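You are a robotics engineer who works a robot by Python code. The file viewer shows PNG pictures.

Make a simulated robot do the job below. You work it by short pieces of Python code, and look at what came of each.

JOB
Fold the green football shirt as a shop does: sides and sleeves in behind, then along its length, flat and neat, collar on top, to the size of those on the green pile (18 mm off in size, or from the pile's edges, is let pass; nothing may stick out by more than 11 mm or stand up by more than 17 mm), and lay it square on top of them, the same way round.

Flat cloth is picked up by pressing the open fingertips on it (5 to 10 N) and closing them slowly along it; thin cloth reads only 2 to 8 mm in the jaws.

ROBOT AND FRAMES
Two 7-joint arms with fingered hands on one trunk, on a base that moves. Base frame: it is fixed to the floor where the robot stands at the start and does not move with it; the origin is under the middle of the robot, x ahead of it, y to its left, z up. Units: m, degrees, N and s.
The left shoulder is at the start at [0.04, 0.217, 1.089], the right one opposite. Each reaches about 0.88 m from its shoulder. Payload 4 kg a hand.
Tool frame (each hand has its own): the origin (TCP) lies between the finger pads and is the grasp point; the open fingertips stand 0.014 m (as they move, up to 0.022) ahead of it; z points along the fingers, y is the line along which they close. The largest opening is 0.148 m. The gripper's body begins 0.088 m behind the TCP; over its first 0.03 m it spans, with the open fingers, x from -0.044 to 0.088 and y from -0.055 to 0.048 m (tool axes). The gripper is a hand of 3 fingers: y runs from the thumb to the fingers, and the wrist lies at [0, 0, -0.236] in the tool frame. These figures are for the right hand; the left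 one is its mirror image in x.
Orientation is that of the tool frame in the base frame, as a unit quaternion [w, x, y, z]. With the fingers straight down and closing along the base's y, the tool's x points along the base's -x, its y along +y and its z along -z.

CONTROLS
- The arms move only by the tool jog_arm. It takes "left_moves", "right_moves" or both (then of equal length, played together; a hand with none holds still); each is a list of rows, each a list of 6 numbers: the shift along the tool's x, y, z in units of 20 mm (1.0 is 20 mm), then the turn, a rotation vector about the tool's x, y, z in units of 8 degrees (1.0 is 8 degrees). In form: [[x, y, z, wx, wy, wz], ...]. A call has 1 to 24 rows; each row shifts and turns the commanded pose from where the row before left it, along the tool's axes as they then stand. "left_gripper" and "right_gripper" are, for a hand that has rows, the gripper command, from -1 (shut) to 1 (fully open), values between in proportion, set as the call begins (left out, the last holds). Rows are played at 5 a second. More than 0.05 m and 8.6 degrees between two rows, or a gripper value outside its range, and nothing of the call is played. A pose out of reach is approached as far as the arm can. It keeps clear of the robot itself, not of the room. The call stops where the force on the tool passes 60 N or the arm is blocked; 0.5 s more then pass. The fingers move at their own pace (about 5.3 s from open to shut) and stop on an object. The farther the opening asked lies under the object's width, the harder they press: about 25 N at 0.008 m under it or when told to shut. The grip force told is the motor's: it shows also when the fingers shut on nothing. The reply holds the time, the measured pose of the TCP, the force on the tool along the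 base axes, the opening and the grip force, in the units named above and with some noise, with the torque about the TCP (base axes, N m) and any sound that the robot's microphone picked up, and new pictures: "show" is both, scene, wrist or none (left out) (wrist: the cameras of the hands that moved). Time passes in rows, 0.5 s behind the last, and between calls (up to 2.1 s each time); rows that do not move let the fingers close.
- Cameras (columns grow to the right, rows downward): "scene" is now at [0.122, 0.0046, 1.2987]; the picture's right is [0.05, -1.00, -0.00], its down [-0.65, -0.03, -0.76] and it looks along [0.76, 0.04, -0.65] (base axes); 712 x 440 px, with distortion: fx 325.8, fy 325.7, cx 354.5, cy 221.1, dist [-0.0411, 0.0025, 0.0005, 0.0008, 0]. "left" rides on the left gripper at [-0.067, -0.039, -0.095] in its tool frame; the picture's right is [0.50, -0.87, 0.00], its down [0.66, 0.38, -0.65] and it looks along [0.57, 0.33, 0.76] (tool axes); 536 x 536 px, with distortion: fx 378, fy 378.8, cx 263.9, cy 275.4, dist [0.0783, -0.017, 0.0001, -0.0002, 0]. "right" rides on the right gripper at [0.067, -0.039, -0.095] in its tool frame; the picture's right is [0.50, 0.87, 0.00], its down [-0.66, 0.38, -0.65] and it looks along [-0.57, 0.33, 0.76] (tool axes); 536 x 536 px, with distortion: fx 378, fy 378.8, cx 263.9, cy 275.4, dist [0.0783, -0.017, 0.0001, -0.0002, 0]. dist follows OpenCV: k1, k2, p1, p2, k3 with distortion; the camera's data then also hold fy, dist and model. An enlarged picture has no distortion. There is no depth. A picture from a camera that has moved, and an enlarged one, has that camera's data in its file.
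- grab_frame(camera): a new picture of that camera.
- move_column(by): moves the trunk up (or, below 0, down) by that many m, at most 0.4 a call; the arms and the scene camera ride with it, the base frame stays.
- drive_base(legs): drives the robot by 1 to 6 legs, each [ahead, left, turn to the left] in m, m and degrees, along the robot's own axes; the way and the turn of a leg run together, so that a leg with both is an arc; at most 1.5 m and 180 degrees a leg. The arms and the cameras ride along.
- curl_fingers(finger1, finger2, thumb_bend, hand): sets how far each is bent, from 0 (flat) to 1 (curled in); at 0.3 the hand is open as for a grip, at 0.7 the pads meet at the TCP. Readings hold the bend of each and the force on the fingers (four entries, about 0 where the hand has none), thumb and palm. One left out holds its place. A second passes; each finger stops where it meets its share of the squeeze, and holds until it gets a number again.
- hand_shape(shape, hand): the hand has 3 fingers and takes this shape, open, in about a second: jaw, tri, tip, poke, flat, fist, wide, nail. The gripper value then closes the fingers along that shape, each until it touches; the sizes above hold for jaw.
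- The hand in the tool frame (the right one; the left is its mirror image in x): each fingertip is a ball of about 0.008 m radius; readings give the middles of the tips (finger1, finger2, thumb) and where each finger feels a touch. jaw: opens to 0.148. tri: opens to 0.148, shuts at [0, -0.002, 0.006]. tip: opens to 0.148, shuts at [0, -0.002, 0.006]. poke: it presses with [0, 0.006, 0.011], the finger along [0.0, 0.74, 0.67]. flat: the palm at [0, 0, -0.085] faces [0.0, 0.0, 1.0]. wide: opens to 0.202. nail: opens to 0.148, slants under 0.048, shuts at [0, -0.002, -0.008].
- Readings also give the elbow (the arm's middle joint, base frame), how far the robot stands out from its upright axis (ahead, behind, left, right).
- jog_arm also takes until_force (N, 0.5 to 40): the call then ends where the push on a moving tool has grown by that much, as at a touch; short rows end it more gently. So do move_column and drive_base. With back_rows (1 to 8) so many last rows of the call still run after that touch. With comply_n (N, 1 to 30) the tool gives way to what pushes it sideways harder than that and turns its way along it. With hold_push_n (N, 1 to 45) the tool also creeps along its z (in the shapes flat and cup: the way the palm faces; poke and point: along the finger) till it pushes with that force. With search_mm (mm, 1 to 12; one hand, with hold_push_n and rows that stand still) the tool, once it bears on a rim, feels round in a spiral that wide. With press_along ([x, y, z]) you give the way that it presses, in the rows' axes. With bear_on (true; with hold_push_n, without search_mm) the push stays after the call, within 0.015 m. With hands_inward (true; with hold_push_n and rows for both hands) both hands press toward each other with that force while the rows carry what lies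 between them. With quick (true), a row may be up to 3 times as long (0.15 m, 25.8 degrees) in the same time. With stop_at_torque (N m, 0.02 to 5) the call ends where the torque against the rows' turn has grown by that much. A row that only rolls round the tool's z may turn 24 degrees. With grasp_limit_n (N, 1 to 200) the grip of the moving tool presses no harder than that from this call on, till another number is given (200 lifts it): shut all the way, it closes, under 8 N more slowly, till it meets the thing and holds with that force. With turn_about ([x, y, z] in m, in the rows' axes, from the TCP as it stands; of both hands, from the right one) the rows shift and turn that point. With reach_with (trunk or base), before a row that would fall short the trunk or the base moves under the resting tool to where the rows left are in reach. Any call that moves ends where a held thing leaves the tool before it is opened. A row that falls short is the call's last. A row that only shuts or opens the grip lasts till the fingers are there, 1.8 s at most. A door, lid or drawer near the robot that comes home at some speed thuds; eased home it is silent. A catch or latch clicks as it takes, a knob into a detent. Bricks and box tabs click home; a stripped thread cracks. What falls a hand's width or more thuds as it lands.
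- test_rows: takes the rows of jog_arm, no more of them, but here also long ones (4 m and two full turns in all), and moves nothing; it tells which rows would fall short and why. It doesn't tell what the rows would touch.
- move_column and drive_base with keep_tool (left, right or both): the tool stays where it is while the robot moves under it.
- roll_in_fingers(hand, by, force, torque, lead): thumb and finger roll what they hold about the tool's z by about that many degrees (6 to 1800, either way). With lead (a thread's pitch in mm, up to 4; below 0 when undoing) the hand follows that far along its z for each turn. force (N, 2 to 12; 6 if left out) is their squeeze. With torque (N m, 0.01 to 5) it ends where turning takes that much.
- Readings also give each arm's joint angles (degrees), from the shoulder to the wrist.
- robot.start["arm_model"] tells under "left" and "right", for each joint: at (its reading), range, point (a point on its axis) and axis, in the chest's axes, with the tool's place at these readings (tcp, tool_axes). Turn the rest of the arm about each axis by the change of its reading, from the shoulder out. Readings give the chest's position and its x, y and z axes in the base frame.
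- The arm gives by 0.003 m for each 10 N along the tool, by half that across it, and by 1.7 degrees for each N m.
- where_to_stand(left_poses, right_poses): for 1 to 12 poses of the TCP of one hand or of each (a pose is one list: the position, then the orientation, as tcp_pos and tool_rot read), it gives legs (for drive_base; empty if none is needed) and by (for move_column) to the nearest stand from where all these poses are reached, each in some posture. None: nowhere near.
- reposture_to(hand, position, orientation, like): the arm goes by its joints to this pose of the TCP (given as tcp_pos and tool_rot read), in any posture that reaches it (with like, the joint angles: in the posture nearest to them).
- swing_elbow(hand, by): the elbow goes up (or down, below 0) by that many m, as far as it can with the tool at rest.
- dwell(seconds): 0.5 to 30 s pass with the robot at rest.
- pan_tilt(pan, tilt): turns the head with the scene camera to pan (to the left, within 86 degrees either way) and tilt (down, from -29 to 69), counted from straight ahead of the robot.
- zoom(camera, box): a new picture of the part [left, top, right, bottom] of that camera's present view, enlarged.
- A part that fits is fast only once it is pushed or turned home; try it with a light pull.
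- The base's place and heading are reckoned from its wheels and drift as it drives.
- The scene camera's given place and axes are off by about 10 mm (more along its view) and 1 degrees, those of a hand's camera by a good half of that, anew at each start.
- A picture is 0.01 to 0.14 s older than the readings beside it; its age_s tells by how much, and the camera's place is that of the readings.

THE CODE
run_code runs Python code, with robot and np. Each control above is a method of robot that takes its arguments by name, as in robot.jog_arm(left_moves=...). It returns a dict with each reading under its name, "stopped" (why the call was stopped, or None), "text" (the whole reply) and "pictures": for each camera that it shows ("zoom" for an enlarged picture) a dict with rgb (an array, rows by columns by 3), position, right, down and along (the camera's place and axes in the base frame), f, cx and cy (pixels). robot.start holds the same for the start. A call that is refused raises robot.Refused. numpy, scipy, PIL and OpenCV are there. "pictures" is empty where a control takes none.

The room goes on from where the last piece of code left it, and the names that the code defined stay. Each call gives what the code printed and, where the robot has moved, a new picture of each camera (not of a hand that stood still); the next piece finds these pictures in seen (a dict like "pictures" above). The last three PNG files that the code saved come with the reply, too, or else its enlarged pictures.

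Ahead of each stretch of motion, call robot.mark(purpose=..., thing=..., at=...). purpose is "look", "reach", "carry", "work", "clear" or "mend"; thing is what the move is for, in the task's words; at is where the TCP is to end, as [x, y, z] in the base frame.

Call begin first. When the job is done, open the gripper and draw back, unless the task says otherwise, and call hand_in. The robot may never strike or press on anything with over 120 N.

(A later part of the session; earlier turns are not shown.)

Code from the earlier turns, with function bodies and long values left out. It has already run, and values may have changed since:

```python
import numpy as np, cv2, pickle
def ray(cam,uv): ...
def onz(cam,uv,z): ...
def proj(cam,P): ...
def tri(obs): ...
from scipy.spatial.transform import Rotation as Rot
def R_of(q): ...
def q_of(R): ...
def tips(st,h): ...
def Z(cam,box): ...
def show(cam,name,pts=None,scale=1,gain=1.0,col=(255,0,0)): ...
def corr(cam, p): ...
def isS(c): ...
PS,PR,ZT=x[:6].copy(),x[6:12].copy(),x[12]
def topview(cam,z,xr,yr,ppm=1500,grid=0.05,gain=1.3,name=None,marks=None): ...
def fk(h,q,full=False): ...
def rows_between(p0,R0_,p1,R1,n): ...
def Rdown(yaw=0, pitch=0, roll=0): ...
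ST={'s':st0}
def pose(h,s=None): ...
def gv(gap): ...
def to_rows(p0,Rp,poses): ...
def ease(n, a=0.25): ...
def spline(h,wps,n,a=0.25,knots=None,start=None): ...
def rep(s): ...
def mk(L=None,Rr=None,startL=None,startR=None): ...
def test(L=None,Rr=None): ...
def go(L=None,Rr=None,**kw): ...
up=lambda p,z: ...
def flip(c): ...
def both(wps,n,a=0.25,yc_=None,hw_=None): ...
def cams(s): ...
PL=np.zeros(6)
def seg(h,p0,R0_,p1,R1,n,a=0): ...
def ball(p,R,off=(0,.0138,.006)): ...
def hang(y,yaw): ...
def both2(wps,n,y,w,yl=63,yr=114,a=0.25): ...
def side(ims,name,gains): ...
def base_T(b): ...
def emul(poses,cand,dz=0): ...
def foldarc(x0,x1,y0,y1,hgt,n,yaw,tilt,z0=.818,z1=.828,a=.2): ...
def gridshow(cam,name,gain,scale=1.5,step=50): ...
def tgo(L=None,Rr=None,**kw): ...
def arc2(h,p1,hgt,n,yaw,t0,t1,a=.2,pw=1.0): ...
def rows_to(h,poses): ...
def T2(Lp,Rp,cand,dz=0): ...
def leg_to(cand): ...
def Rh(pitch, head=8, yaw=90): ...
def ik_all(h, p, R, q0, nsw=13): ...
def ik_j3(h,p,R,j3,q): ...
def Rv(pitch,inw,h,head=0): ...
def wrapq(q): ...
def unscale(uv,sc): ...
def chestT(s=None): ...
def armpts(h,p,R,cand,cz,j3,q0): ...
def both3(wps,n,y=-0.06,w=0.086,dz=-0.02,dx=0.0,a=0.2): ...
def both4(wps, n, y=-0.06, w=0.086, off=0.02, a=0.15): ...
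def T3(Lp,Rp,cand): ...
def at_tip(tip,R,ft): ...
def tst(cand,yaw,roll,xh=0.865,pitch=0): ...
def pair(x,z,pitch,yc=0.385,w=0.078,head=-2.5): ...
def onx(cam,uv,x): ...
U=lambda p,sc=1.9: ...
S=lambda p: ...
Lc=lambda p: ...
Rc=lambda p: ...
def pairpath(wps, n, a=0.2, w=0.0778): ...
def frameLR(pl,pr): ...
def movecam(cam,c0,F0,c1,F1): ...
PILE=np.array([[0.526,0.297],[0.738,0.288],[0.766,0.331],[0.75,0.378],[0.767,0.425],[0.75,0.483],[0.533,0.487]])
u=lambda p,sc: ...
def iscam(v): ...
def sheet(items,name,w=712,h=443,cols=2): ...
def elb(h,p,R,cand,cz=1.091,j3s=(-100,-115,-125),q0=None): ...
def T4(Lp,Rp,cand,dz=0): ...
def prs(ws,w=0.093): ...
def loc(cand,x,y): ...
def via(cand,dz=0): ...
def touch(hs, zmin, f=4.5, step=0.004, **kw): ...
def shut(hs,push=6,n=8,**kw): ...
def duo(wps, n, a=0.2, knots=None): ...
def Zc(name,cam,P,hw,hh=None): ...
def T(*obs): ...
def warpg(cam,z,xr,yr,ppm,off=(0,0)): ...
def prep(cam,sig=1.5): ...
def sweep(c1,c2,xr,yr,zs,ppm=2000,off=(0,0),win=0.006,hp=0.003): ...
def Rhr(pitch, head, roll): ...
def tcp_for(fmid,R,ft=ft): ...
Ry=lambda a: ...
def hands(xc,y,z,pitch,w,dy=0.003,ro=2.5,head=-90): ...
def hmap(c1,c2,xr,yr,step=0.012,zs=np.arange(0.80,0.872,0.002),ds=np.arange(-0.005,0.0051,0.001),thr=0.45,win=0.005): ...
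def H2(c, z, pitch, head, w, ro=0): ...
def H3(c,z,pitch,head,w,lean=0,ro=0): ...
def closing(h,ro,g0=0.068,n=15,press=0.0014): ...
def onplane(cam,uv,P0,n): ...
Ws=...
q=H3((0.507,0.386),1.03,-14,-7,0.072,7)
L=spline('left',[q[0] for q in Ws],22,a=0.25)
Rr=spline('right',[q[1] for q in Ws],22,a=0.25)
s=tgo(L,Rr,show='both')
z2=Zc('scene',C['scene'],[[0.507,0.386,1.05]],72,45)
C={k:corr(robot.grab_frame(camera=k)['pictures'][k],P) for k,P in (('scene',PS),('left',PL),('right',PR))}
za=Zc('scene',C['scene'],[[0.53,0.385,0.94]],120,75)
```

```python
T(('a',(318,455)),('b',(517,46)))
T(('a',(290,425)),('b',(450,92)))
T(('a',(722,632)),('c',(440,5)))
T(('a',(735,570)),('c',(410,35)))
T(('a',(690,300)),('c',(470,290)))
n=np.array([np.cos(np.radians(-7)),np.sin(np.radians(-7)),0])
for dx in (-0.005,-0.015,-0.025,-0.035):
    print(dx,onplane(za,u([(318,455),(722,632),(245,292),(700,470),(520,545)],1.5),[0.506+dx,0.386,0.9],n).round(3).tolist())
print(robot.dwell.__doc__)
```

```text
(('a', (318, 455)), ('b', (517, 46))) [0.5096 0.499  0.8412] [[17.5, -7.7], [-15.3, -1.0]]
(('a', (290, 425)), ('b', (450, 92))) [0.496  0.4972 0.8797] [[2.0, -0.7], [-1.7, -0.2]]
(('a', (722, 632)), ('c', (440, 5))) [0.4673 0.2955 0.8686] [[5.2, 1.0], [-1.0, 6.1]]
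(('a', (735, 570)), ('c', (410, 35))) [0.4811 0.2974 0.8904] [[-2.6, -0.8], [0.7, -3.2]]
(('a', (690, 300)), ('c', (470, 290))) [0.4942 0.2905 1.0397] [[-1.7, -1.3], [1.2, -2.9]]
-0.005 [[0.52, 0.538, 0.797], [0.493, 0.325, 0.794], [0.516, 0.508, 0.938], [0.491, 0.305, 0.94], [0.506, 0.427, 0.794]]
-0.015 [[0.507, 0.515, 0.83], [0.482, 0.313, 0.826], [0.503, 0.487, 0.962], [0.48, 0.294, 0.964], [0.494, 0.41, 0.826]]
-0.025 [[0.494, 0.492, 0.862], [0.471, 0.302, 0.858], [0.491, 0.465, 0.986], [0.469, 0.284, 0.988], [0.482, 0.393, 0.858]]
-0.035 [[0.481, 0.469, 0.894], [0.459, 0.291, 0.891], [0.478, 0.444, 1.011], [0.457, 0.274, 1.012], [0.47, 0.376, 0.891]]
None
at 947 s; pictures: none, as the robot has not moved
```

```python
robot.mark(purpose='carry',thing='folded shirt onto the green pile',at=[0.70,0.457,0.87])
Ws=[H3((0.522,0.384),1.03,-14,-7,0.072,7),H3((0.562,0.384),0.992,-15,-7,0.072,7),H3((0.62,0.384),0.938,-16,-7,0.072,7),H3((0.676,0.385),0.882,-16,-7,0.072,7)]
kn=np.array([0,0.14,0.38,0.70,1.0])
L=spline('left',[q[0] for q in Ws],20,a=0.2,knots=kn);Rr=spline('right',[q[1] for q in Ws],20,a=0.2,knots=kn)
s=tgo(L,Rr,show='both')
C=cams(s['pictures']);zb=C['left'];zc_=C['right']
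show(C['right'],'c.png',scale=1.6,gain=2.6)
za=Zc('scene',C['scene'],[[0.61,0.385,0.85]],96,60);show(za,'a.png',scale=1.5,gain=2.8)
topview(za,0.862,(0.47,0.79),(0.24,0.54),ppm=2800,grid=0.02,gain=2.6,name='b.png',marks=PILE)
```

```text
t 951.5 stopped None base [0.1754, 0.0922, 13.5] chest z 1.1716
left [0.6845, 0.4561, 0.8812] z [-0.26  0.15 -0.95] y [-0.96  0.08  0.27] F [-0.1, -2.0, 1.8] gap 0.0059 gf 24.8 ff [0.1, 0.0, 0.0, 0.1, 0.1, 0.1] q [98.8, 18.6, -125.4, 61.2, -99.5, 100.8, -15.3] elb [0.488, 0.486, 1.209]
right [0.6661, 0.3133, 0.8811] z [-0.26  0.15 -0.95] y [-0.96  0.08  0.28] F [-1.3, 2.4, 0.6] gap 0.0084 gf 25.2 ff [0.0, 0.0, 0.0, 0.1, 0.1, 0.0] q [83.9, -2.4, -91.3, 55.9, -107.4, 98.5, 46.2] elb [0.609, 0.02, 1.133]
at 952 s; pictures: scene, right, left, c.png, a.png, b.png
```

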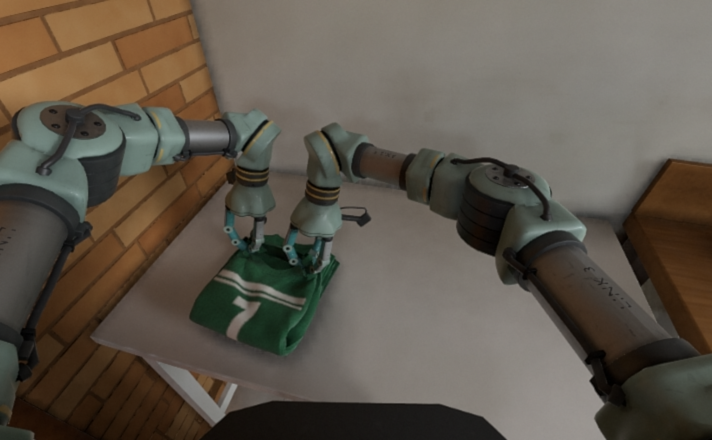

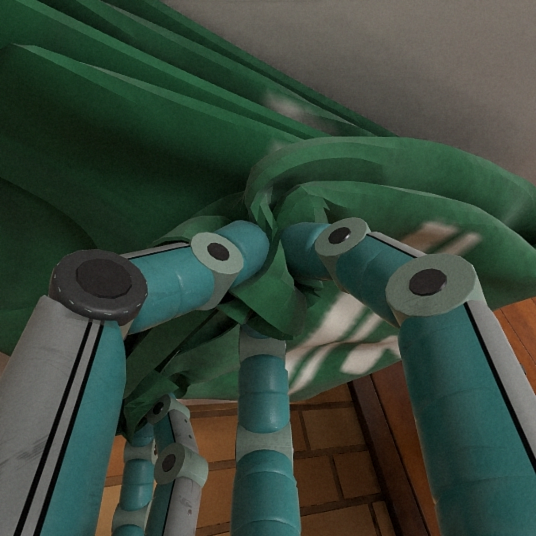

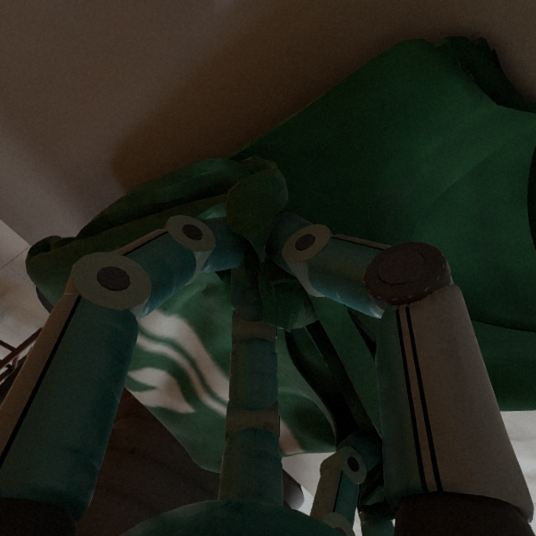

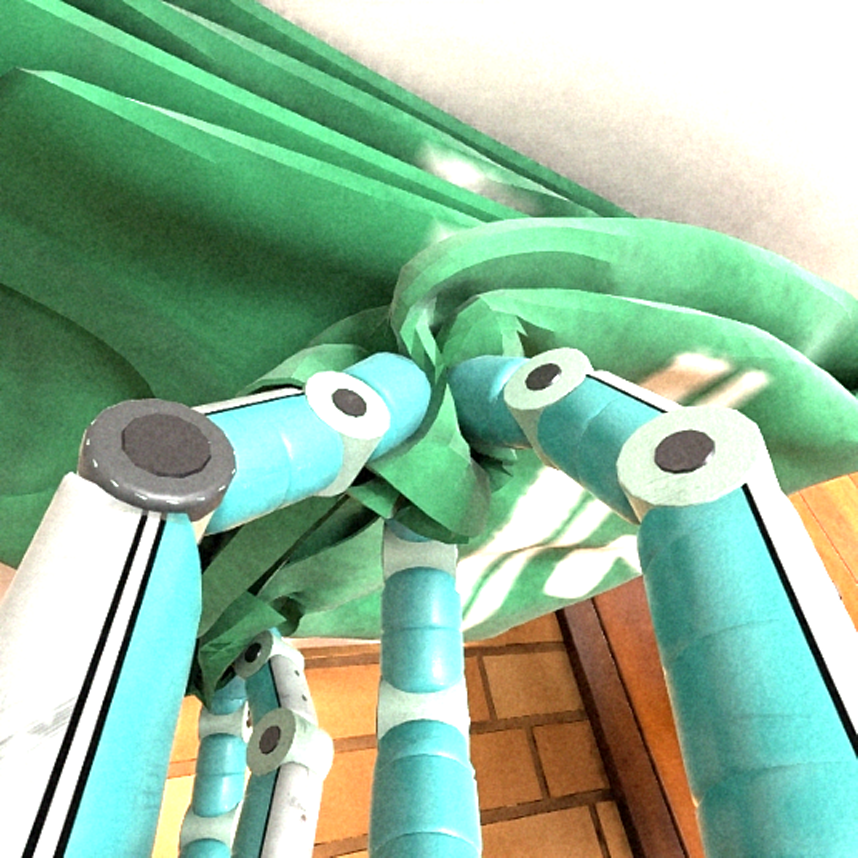

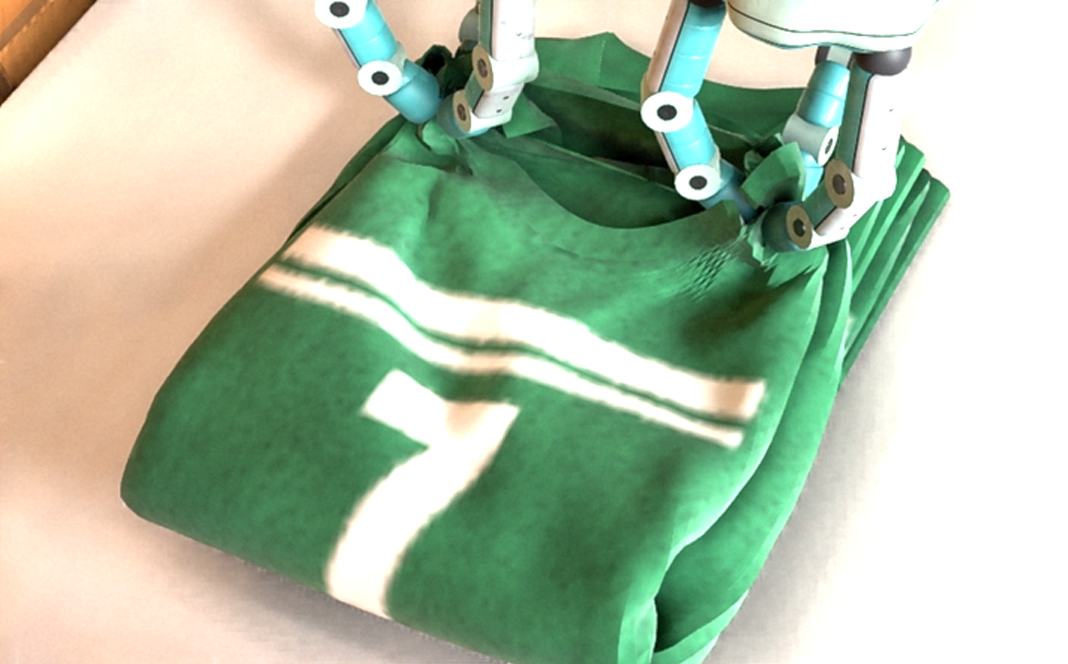

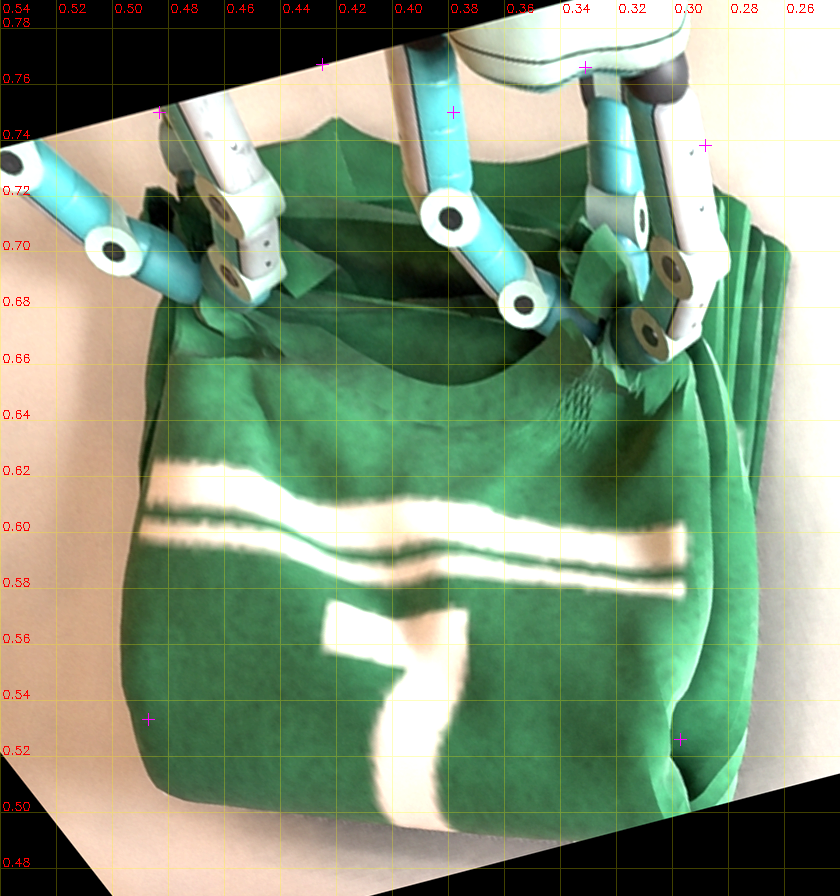

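```python
q=H3((0.695,0.385),0.871,-16,-7,0.072,6)
s=tgo(spline('left',[q[0]],5),spline('right',[q[1]],5))
robot.mark(purpose='clear',thing='folded shirt on the pile',at=[0.72,0.46,0.95])
q=H3((0.702,0.385),0.873,-13,-7,0.072,5)
L=spline('left',[q[0]],5,a=0);Rr=spline('right',[q[1]],5,a=0)
Ws=[H3((0.725,0.384),0.882,-5,-6,0.072,5),H3((0.748,0.383),0.888,3,-5,0.073,5),H3((0.742,0.383),0.92,4,-4,0.074,4),H3((0.715,0.384),0.965,2,-3,0.076,2)]
L+=spline('left',[q[0] for q in Ws],15,a=0.15,start=L[-1]);Rr+=spline('right',[q[1] for q in Ws],15,a=0.15,start=Rr[-1])
s=tgo(L,Rr,left_gripper=gv(0.034),right_gripper=gv(0.034),show='both')
C=cams(s['pictures']);zb=C['left'];zc_=C['right']
show(C['right'],'c.png',scale=1.6,gain=2.6);show(C['left'],'b.png',scale=1.6,gain=5.5)
za=Zc('scene',C['scene'],[[0.63,0.385,0.85]],104,65);show(za,'a.png',scale=1.5,gain=2.8)
```

```text
t 955.9 stopped None base [0.1754, 0.0922, 13.5] chest z 1.1716
left [0.7042, 0.4562, 0.8722] z [-0.26  0.13 -0.96] y [-0.96  0.09  0.28] F [-0.9, -2.1, 2.6] gap 0.0059 gf 25.3 ff [0.1, 0.0, 0.0, 0.1, 0.1, 0.0] q [95.8, 14.9, -125.6, 50.7, -98.0, 102.4, -22.3] elb [0.499, 0.465, 1.191]
right [0.6859, 0.3137, 0.8715] z [-0.26  0.14 -0.95] y [-0.96  0.09  0.28] F [-1.7, 2.6, 0.8] gap 0.0084 gf 24.8 ff [0.1, 0.0, 0.0, 0.0, 0.0, 0.0] q [83.7, -5.7, -92.9, 46.0, -106.6, 99.9, 39.0] elb [0.601, 0.04, 1.131]
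t 960.6 stopped None base [0.1754, 0.0922, 13.5] chest z 1.1716
left [0.7184, 0.4604, 0.9646] z [ 0.04  0.04 -1.  ] y [-1.    0.05 -0.04] F [1.4, -0.6, 0.3] gap 0.0332 gf 0.1 ff [0.1, 0.0, 0.0, 0.1, 0.0, 0.1] q [106.9, 29.2, -116.9, 73.4, -100.1, 90.4, -4.1] elb [0.443, 0.538, 1.256]
right [0.7108, 0.3083, 0.9653] z [ 0.04  0.03 -1.  ] y [-1.    0.05 -0.04] F [0.7, 0.7, 1.3] gap 0.034 gf 0.0 ff [0.1, 0.1, 0.0, 0.0, 0.1, 0.0] q [97.4, -5.1, -97.7, 58.8, -113.1, 101.9, 48.0] elb [0.603, 0.036, 1.215]
at 961 s; pictures: scene, right, left, c.png, b.png, a.png
```

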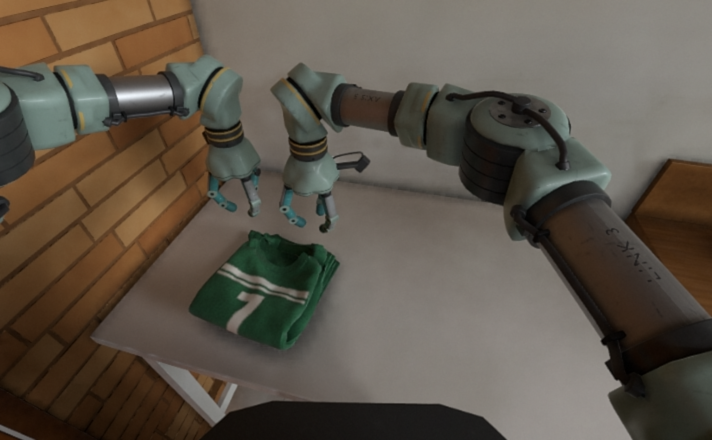

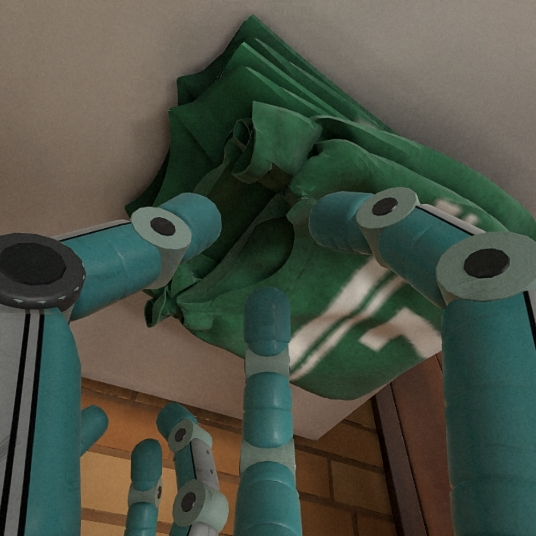

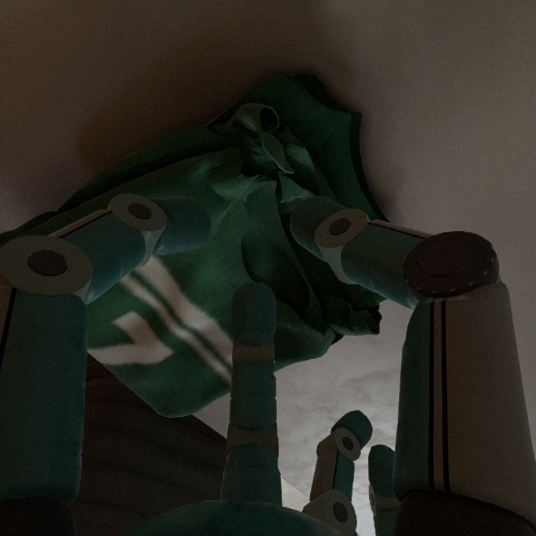

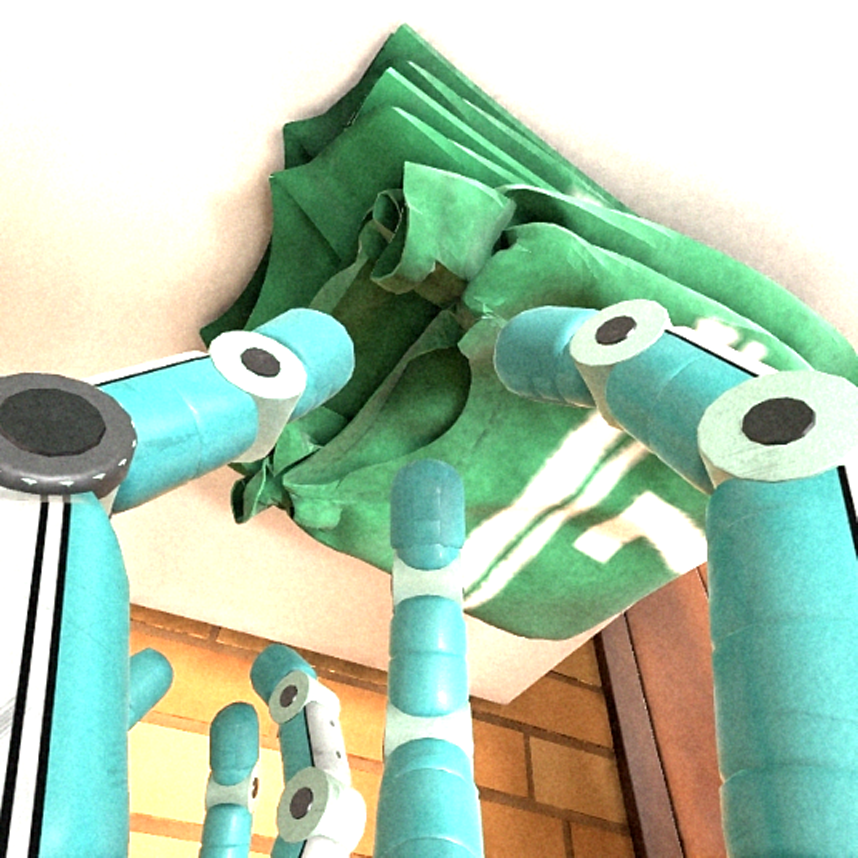

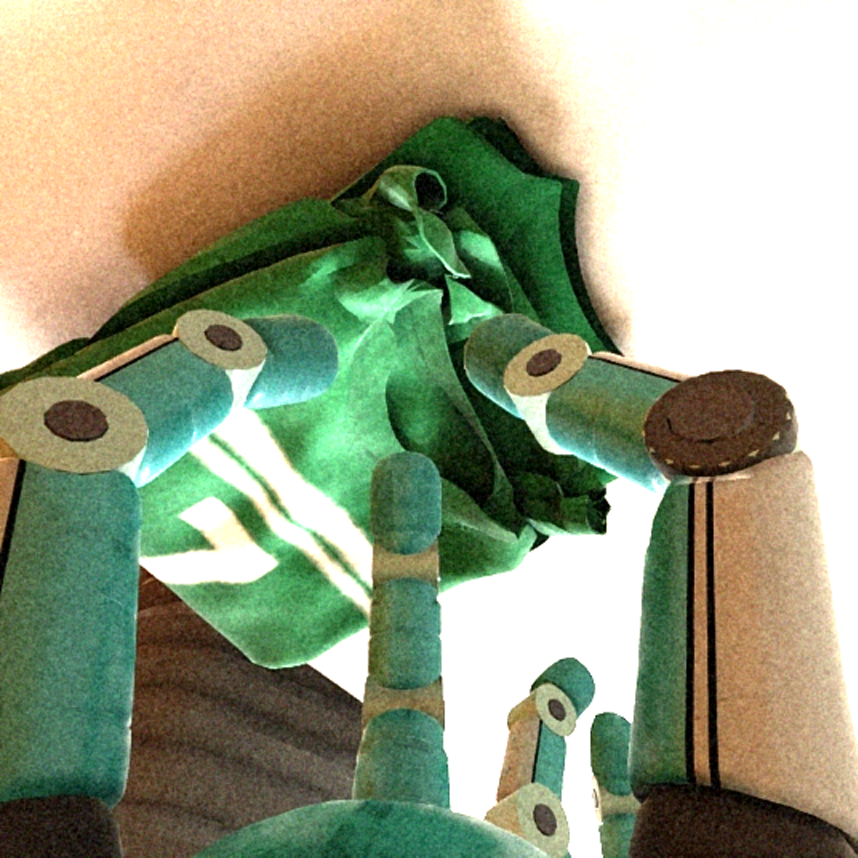

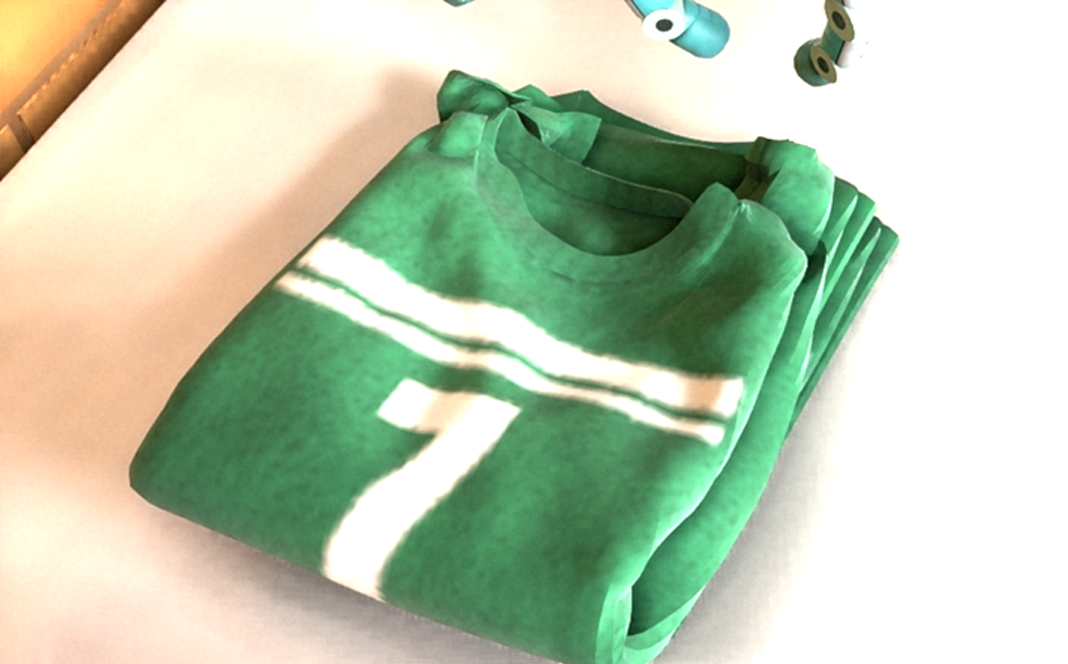

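```python
zfull=za
topview(zfull,0.866,(0.47,0.79),(0.24,0.54),ppm=2800,grid=0.02,gain=2.6,name='d.png',marks=PILE)
za=Zc('scene',C['scene'],[[0.70,0.385,0.865]],56,35);show(za,'a.png',scale=1.5,gain=3.0)
zb=Zc('left',C['left'],[[0.705,0.45,0.868]],90);show(zb,'b.png',scale=1.6,gain=6)
zc_=Zc('right',C['right'],[[0.70,0.32,0.868]],90);show(zc_,'c.png',scale=1.6,gain=2.8)
```

```text
at 961 s; pictures: a.png, b.png, c.png
```

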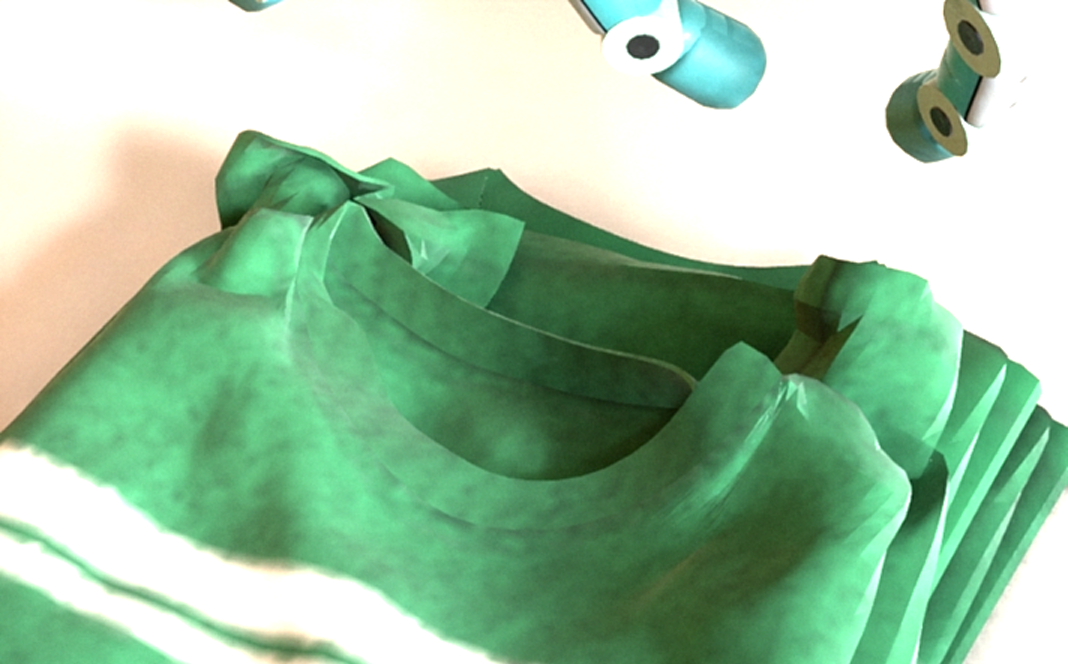

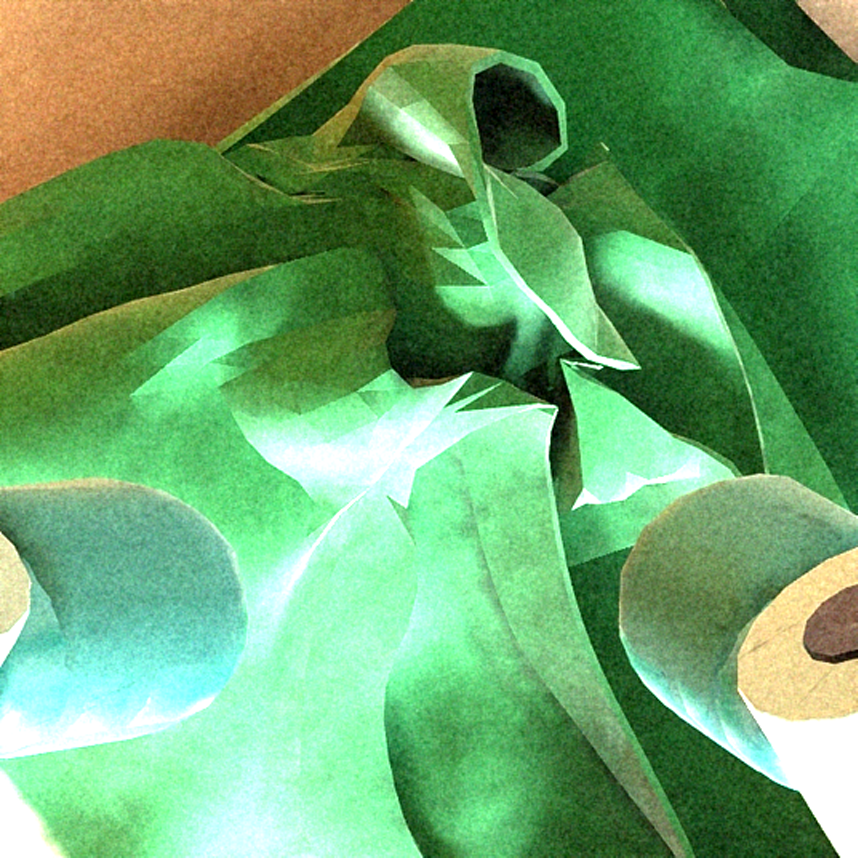

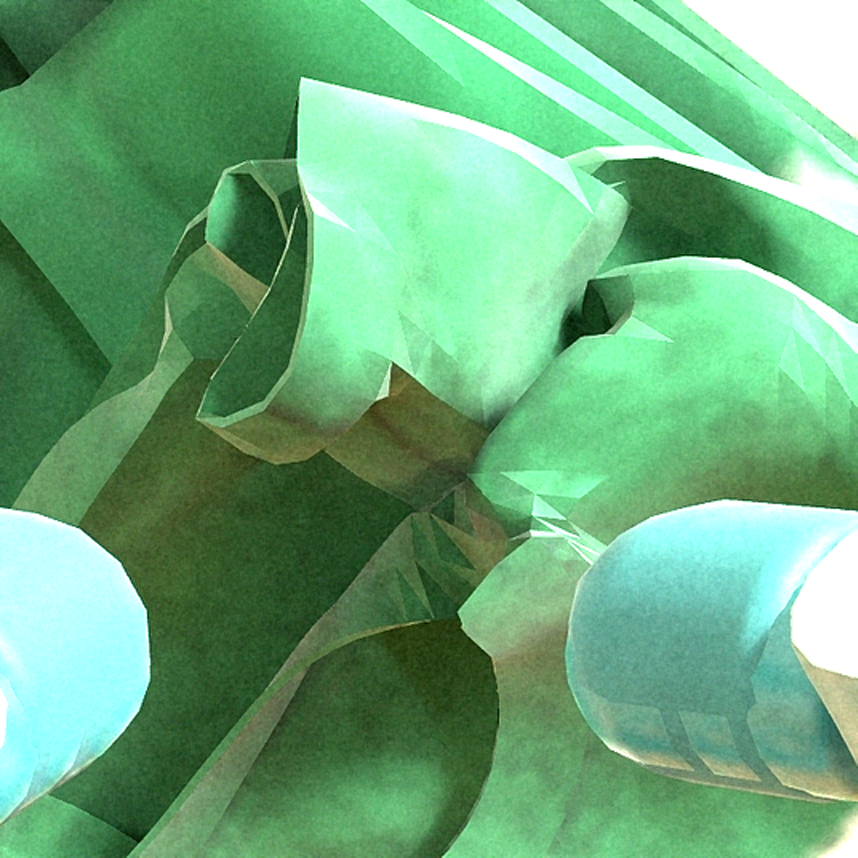

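```python
print('left side')
T(('a',(350,202)),('b',(556,407)))
T(('a',(310,216)),('b',(471,373)))
T(('a',(255,209)),('b',(390,368)))
T(('a',(222,232)),('b',(385,265)))
T(('a',(245,131)),('b',(480,62)))
T(('a',(392,188)),('b',(640,368)))
T(('a',(352,198)),('b',(562,360)))
T(('a',(390,159)),('b',(605,148)))
T(('a',(486,308)),('b',(570,567)))
print('right side')
T(('a',(742,342)),('c',(458,617)))
T(('a',(790,375)),('c',(520,537)))
T(('a',(910,482)),('c',(700,258)))
T(('a',(926,280)),('c',(305,205)))
T(('a',(962,330)),('c',(302,79)))
T(('a',(820,256)),('c',(198,418)))
T(('a',(925,478)),('c',(628,205)))
T(('a',(1020,365)),('c',(0,0))) if False else None
topview(zfull,0.87,(0.47,0.79),(0.24,0.54),ppm=2800,grid=0.02,gain=2.6,name='a.png',marks=PILE)
```

```text
left side
(('a', (350, 202)), ('b', (556, 407))) [0.7198 0.4437 0.8708] [[-4.7, 2.3], [9.5, 2.5]]
(('a', (310, 216)), ('b', (471, 373))) [0.714  0.4516 0.8697] [[-5.9, 2.6], [11.8, 3.2]]
(('a', (255, 209)), ('b', (390, 368))) [0.7079 0.46   0.8765] [[-3.6, 1.4], [7.2, 2.0]]
(('a', (222, 232)), ('b', (385, 265))) [0.7097 0.4688 0.8662] [[4.3, -1.6], [-8.3, -2.2]]
(('a', (245, 131)), ('b', (480, 62))) [0.7337 0.4788 0.872 ] [[-7.3, 2.8], [16.4, 4.8]]
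(('a', (392, 188)), ('b', (640, 368))) [0.7299 0.4397 0.8659] [[-6.7, 3.6], [13.9, 3.6]]
(('a', (352, 198)), ('b', (562, 360))) [0.7232 0.4463 0.8677] [[-6.6, 3.2], [13.4, 3.6]]
(('a', (390, 159)), ('b', (605, 148))) [0.7425 0.4551 0.8559] [[-23.6, 10.9], [48.9, 14.3]]
(('a', (486, 308)), ('b', (570, 567))) [0.7085 0.4121 0.8515] [[-16.7, 8.9], [29.2, 8.0]]
right side
(('a', (742, 342)), ('c', (458, 617))) [0.6903 0.3311 0.8866] [[0.4, 0.1], [-0.2, 0.5]]
(('a', (790, 375)), ('c', (520, 537))) [0.6879 0.3204 0.8822] [[-1.7, -1.1], [2.0, -3.3]]
(('a', (910, 482)), ('c', (700, 258))) [0.6814 0.2916 0.8621] [[0.7, 0.2], [-0.5, 1.2]]
(('a', (926, 280)), ('c', (305, 205))) [0.7245 0.3009 0.8785] [[2.0, 0.8], [-1.7, 4.2]]
(('a', (962, 330)), ('c', (302, 79))) [0.7285 0.2954 0.8595] [[0.7, 0.2], [-0.4, 1.4]]
(('a', (820, 256)), ('c', (198, 418))) [0.7251 0.3266 0.879 ] [[1.0, 0.5], [-0.9, 1.9]]
(('a', (925, 478)), ('c', (628, 205))) [0.6895 0.292  0.854 ] [[-0.7, -0.3], [0.8, -1.5]]
at 961 s; pictures: a.png
```

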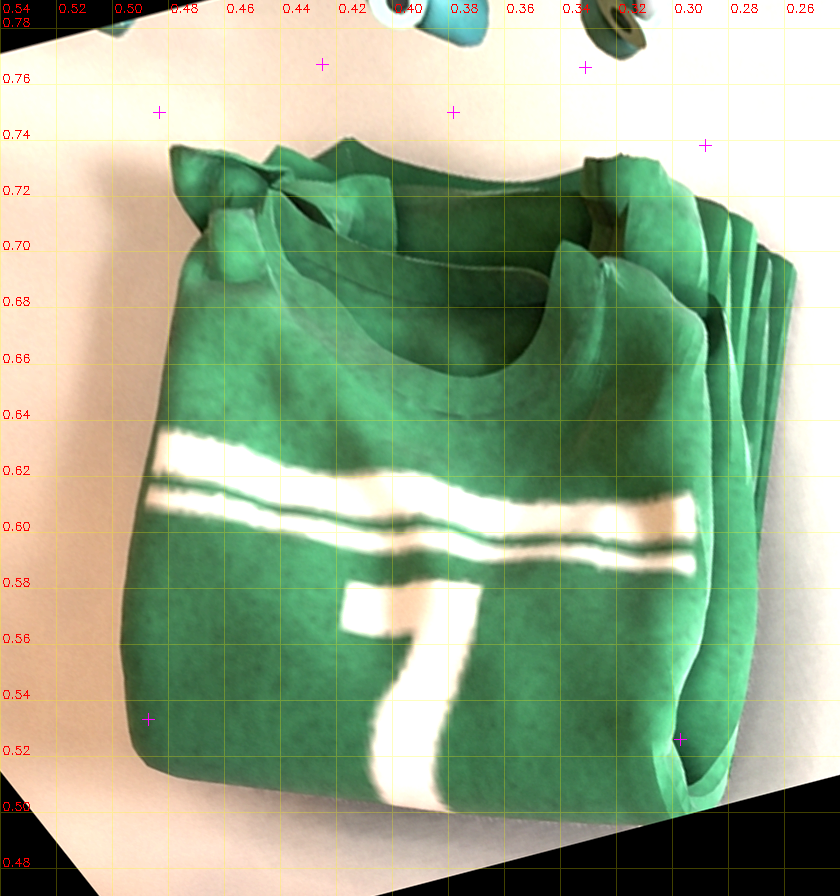

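```python
za=zfull
zb=Zc('left',C['left'],[[0.60,0.40,0.868]],130);zc_=Zc('right',C['right'],[[0.60,0.38,0.868]],130)
show(zb,'b.png',scale=1.6,gain=5);show(zc_,'c.png',scale=1.6,gain=2.4)
_=hmap(za,C['right'],(0.52,0.74),(0.28,0.50),zs=np.arange(0.835,0.90,0.002),ds=np.arange(-0.006,0.0061,0.002),thr=0.45)
_=hmap(za,C['left'],(0.52,0.74),(0.28,0.50),zs=np.arange(0.835,0.90,0.002),ds=np.arange(-0.008,0.0081,0.002),thr=0.45)
```

```text
best (0.529, 0.002) disp/height 1.09
  y    494  482  470  458  446  434  422  410  398  386  374  362  350  338  326  314  302  290
0.734   67   69   47   61   75    .    .    .    .   67   89   43   45    .    .    .    .    .
0.722    .    .    .    .    .   65   61   69    .   53   79   79    .    .    .   77    .    .
0.710    .    .    .    .   61   61   75    .    .   53   95   61   71   73    .   75   73   71
0.698   57    .    .   69    .   61   37    .    .    .   43   61    .   83   73   73   33    .
0.686   61   65   67   69   69   61   59   57   51   51   51   89    .   83    .    .    .   59
0.674   61   61   45    .    .    .    .   57   57   57   55   57    .    .    .   89   47   61
0.662   59   61   65    .    .    .    .   95   57   55   55   57   87   77    .   53   69   59
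0.650    .    .    .    .    .    .    .    .   59   55   55    .    .    .    .    .   33   43
0.638    .    .    .   45    .   39    .   65   89   55   55   91   93    .    .    .   33   45
0.626    .    .    .    .   65   63   63   65   67   65   59   57    .   35    .    .    .   33
0.614    .   65   65   73   69   67   65   49   67   93   59   57   75    .   43    .    .   35
0.602   69    .   75   75   59   57   33   65   33   69   93   93   75    .    .   85    .   47
0.590   65    .   75   75   73   71   67   65   67   69   83   65    .    .    .   85    .   47
0.578   65   69    .    .   75   75   67   67   87   71   71   71    .    .    .   77    .   55
0.566   65   65   73    .    .   75   71   69   69   71   71   73    .    .    .    .   73   57
0.554   65   65    .   49    .    .    .   69   69   69   71   77    .    .   87   35   35    .
0.542   61    .    .    .    .    .    .   71   71   69   69   75    .    .   55   35    .    .
0.530   55    .    .    .    .    .   59   63   63   65   69    .    .    .   33   33    .    .
best (0.479, -0.004) disp/height 1.53
  y    494  482  470  458  446  434  422  410  398  386  374  362  350  338  326  314  302  290
0.734   55    .    .    .    .    .    .    .    .    .    .   53    .    .   71   77    .    .
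0.722    .   47    .    .   77    .    .    .    .   79   77    .    .    .    .    .    .    .
0.710    .    .    .    .    .   65   35   37    .    .    .   89   59   81    .   59    .    .
0.698   49   63   71   71    .    .    .    .    .    .   61   63   77    .    .    .    .   83
0.686   47   61   71   69   67    .   73    .    .   51    .   93   79    .    .    .    .   83
0.674   47   61   71    .    .   67   69   57   57   55   51    .    .    .   93    .   65   63
0.662   61   61    .    .    .   67   67   59   57   77   51    .    .    .   83   65   65   63
0.650   85    .    .    .    .    .   65   65   79   81   89    .    .    .   85   63   65    .
0.638   61    .   61    .    .    .   65   65   87    .   89    .   75   75   75    .    .    .
0.626   61    .    .    .    .   59   61   63   65   61   55   55   55   85    .    .    .    .
0.614   63    .    .    .   37   65   63   61   63   65   55   73   55    .    .    .   77    .
0.602   63    .    .    .    .   65   63   61   33   65    .   51   71   71   71    .    .    .
0.590   63   81    .    .    .    .   47   63   63   67    .   61   63   63   63   61    .    .
0.578   65    .    .    .    .    .   41   63   63   67   67   69    .    .   63   67    .    .
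0.566   39   59    .    .    .    .    .   83   49   67   71   71   69   69   69   69   69   93
0.554   59   69    .    .    .    .   43    .   67   67   69   69    .   69    .   71   71    .
0.542    .    .    .    .    .    .   43    .   67   67   67    .   69    .   69   71    .   61
0.530    .    .    .    .    .    .    .    .   47   47    .   87   67    .    .   67   67    .
at 961 s; pictures: b.png, c.png
```

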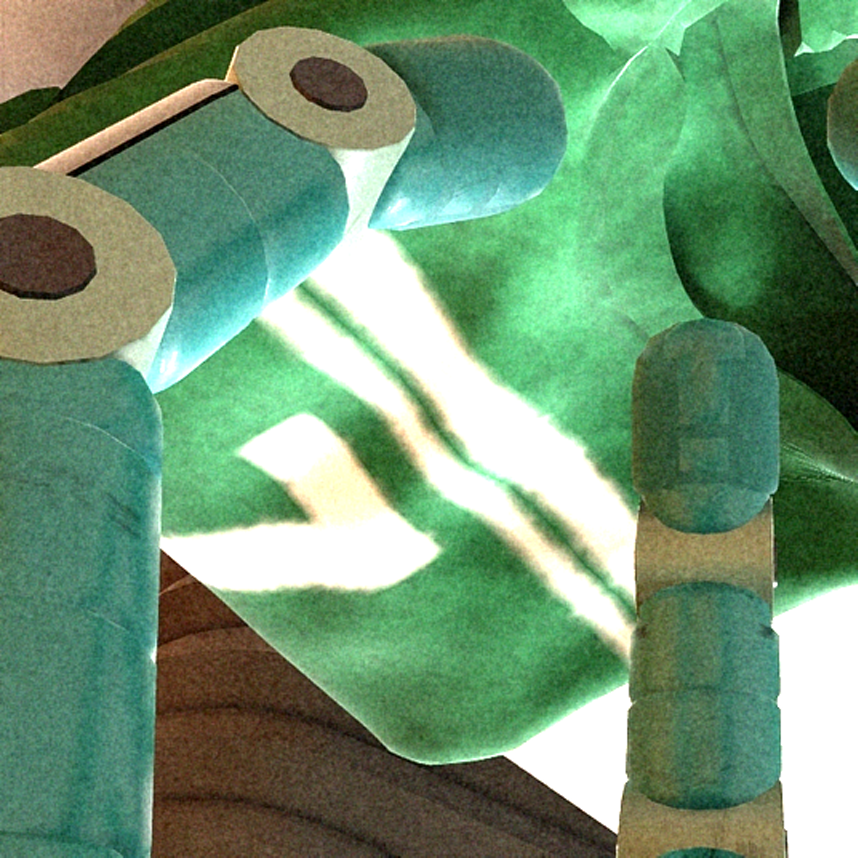

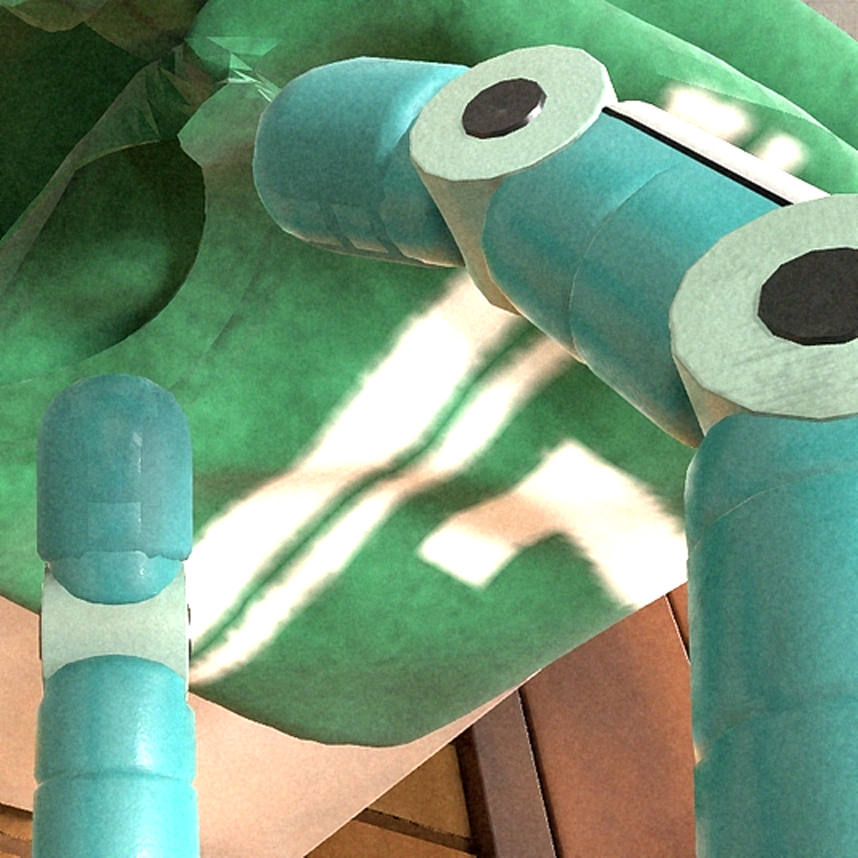

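```python
Rk=Rot.from_euler('x',1,degrees=True).as_matrix()@Rh(-3,-5)
PRt=np.array([0.691,0.313,0.8735]);PLt=np.array([0.709,0.456,0.8725])
L=spline('left',[(PLt+[0.008,0,0.024],Rk),(PLt,Rk)],10);Rr=spline('right',[(PRt+[0.010,0,0.026],Rk),(PRt,Rk)],10)
robot.mark(purpose='reach',thing='shoulders of the folded shirt',at=PLt.tolist())
s=tgo(L,Rr,left_gripper=gv(0.041),right_gripper=gv(0.041),show='both')
print(tips(s,'left').round(4),tips(s,'right').round(4))
C=cams(s['pictures']);zb=C['left'];zc_=C['right']
show(C['right'],'c.png',scale=1.6,gain=2.8);show(C['left'],'b.png',scale=1.6,gain=6)
za=Zc('scene',C['scene'],[[0.70,0.385,0.865]],64,40);show(za,'a.png',scale=1.5,gain=3.0)
```

```text
t 963.0 stopped None base [0.1754, 0.0922, 13.5] chest z 1.1716
left [0.7087, 0.4559, 0.8729] z [-0.05  0.02 -1.  ] y [-1.    0.08  0.05] F [1.4, -0.2, 1.0] gap 0.04 gf 0.0 ff [0.1, 0.1, 0.1, 0.0, 0.0, 0.0] q [97.0, 26.7, -117.6, 68.2, -99.6, 86.7, -6.6] elb [0.462, 0.528, 1.2]
right [0.6909, 0.3137, 0.8739] z [-0.05  0.03 -1.  ] y [-0.99  0.09  0.05] F [0.3, 0.4, 1.3] gap 0.0397 gf 0.0 ff [0.0, 0.0, 0.0, 0.0, 0.0, 0.1] q [87.6, -6.6, -98.9, 55.7, -113.4, 96.5, 51.1] elb [0.601, 0.045, 1.153]
[[0.6975 0.4808 0.868 ]
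 [0.6925 0.4332 0.8677]
 [0.7373 0.4535 0.8657]] [[0.674  0.2902 0.868 ]
 [0.6793 0.3404 0.8692]
 [0.719  0.3112 0.8672]]
at 964 s; pictures: scene, right, left, c.png, b.png, a.png
```

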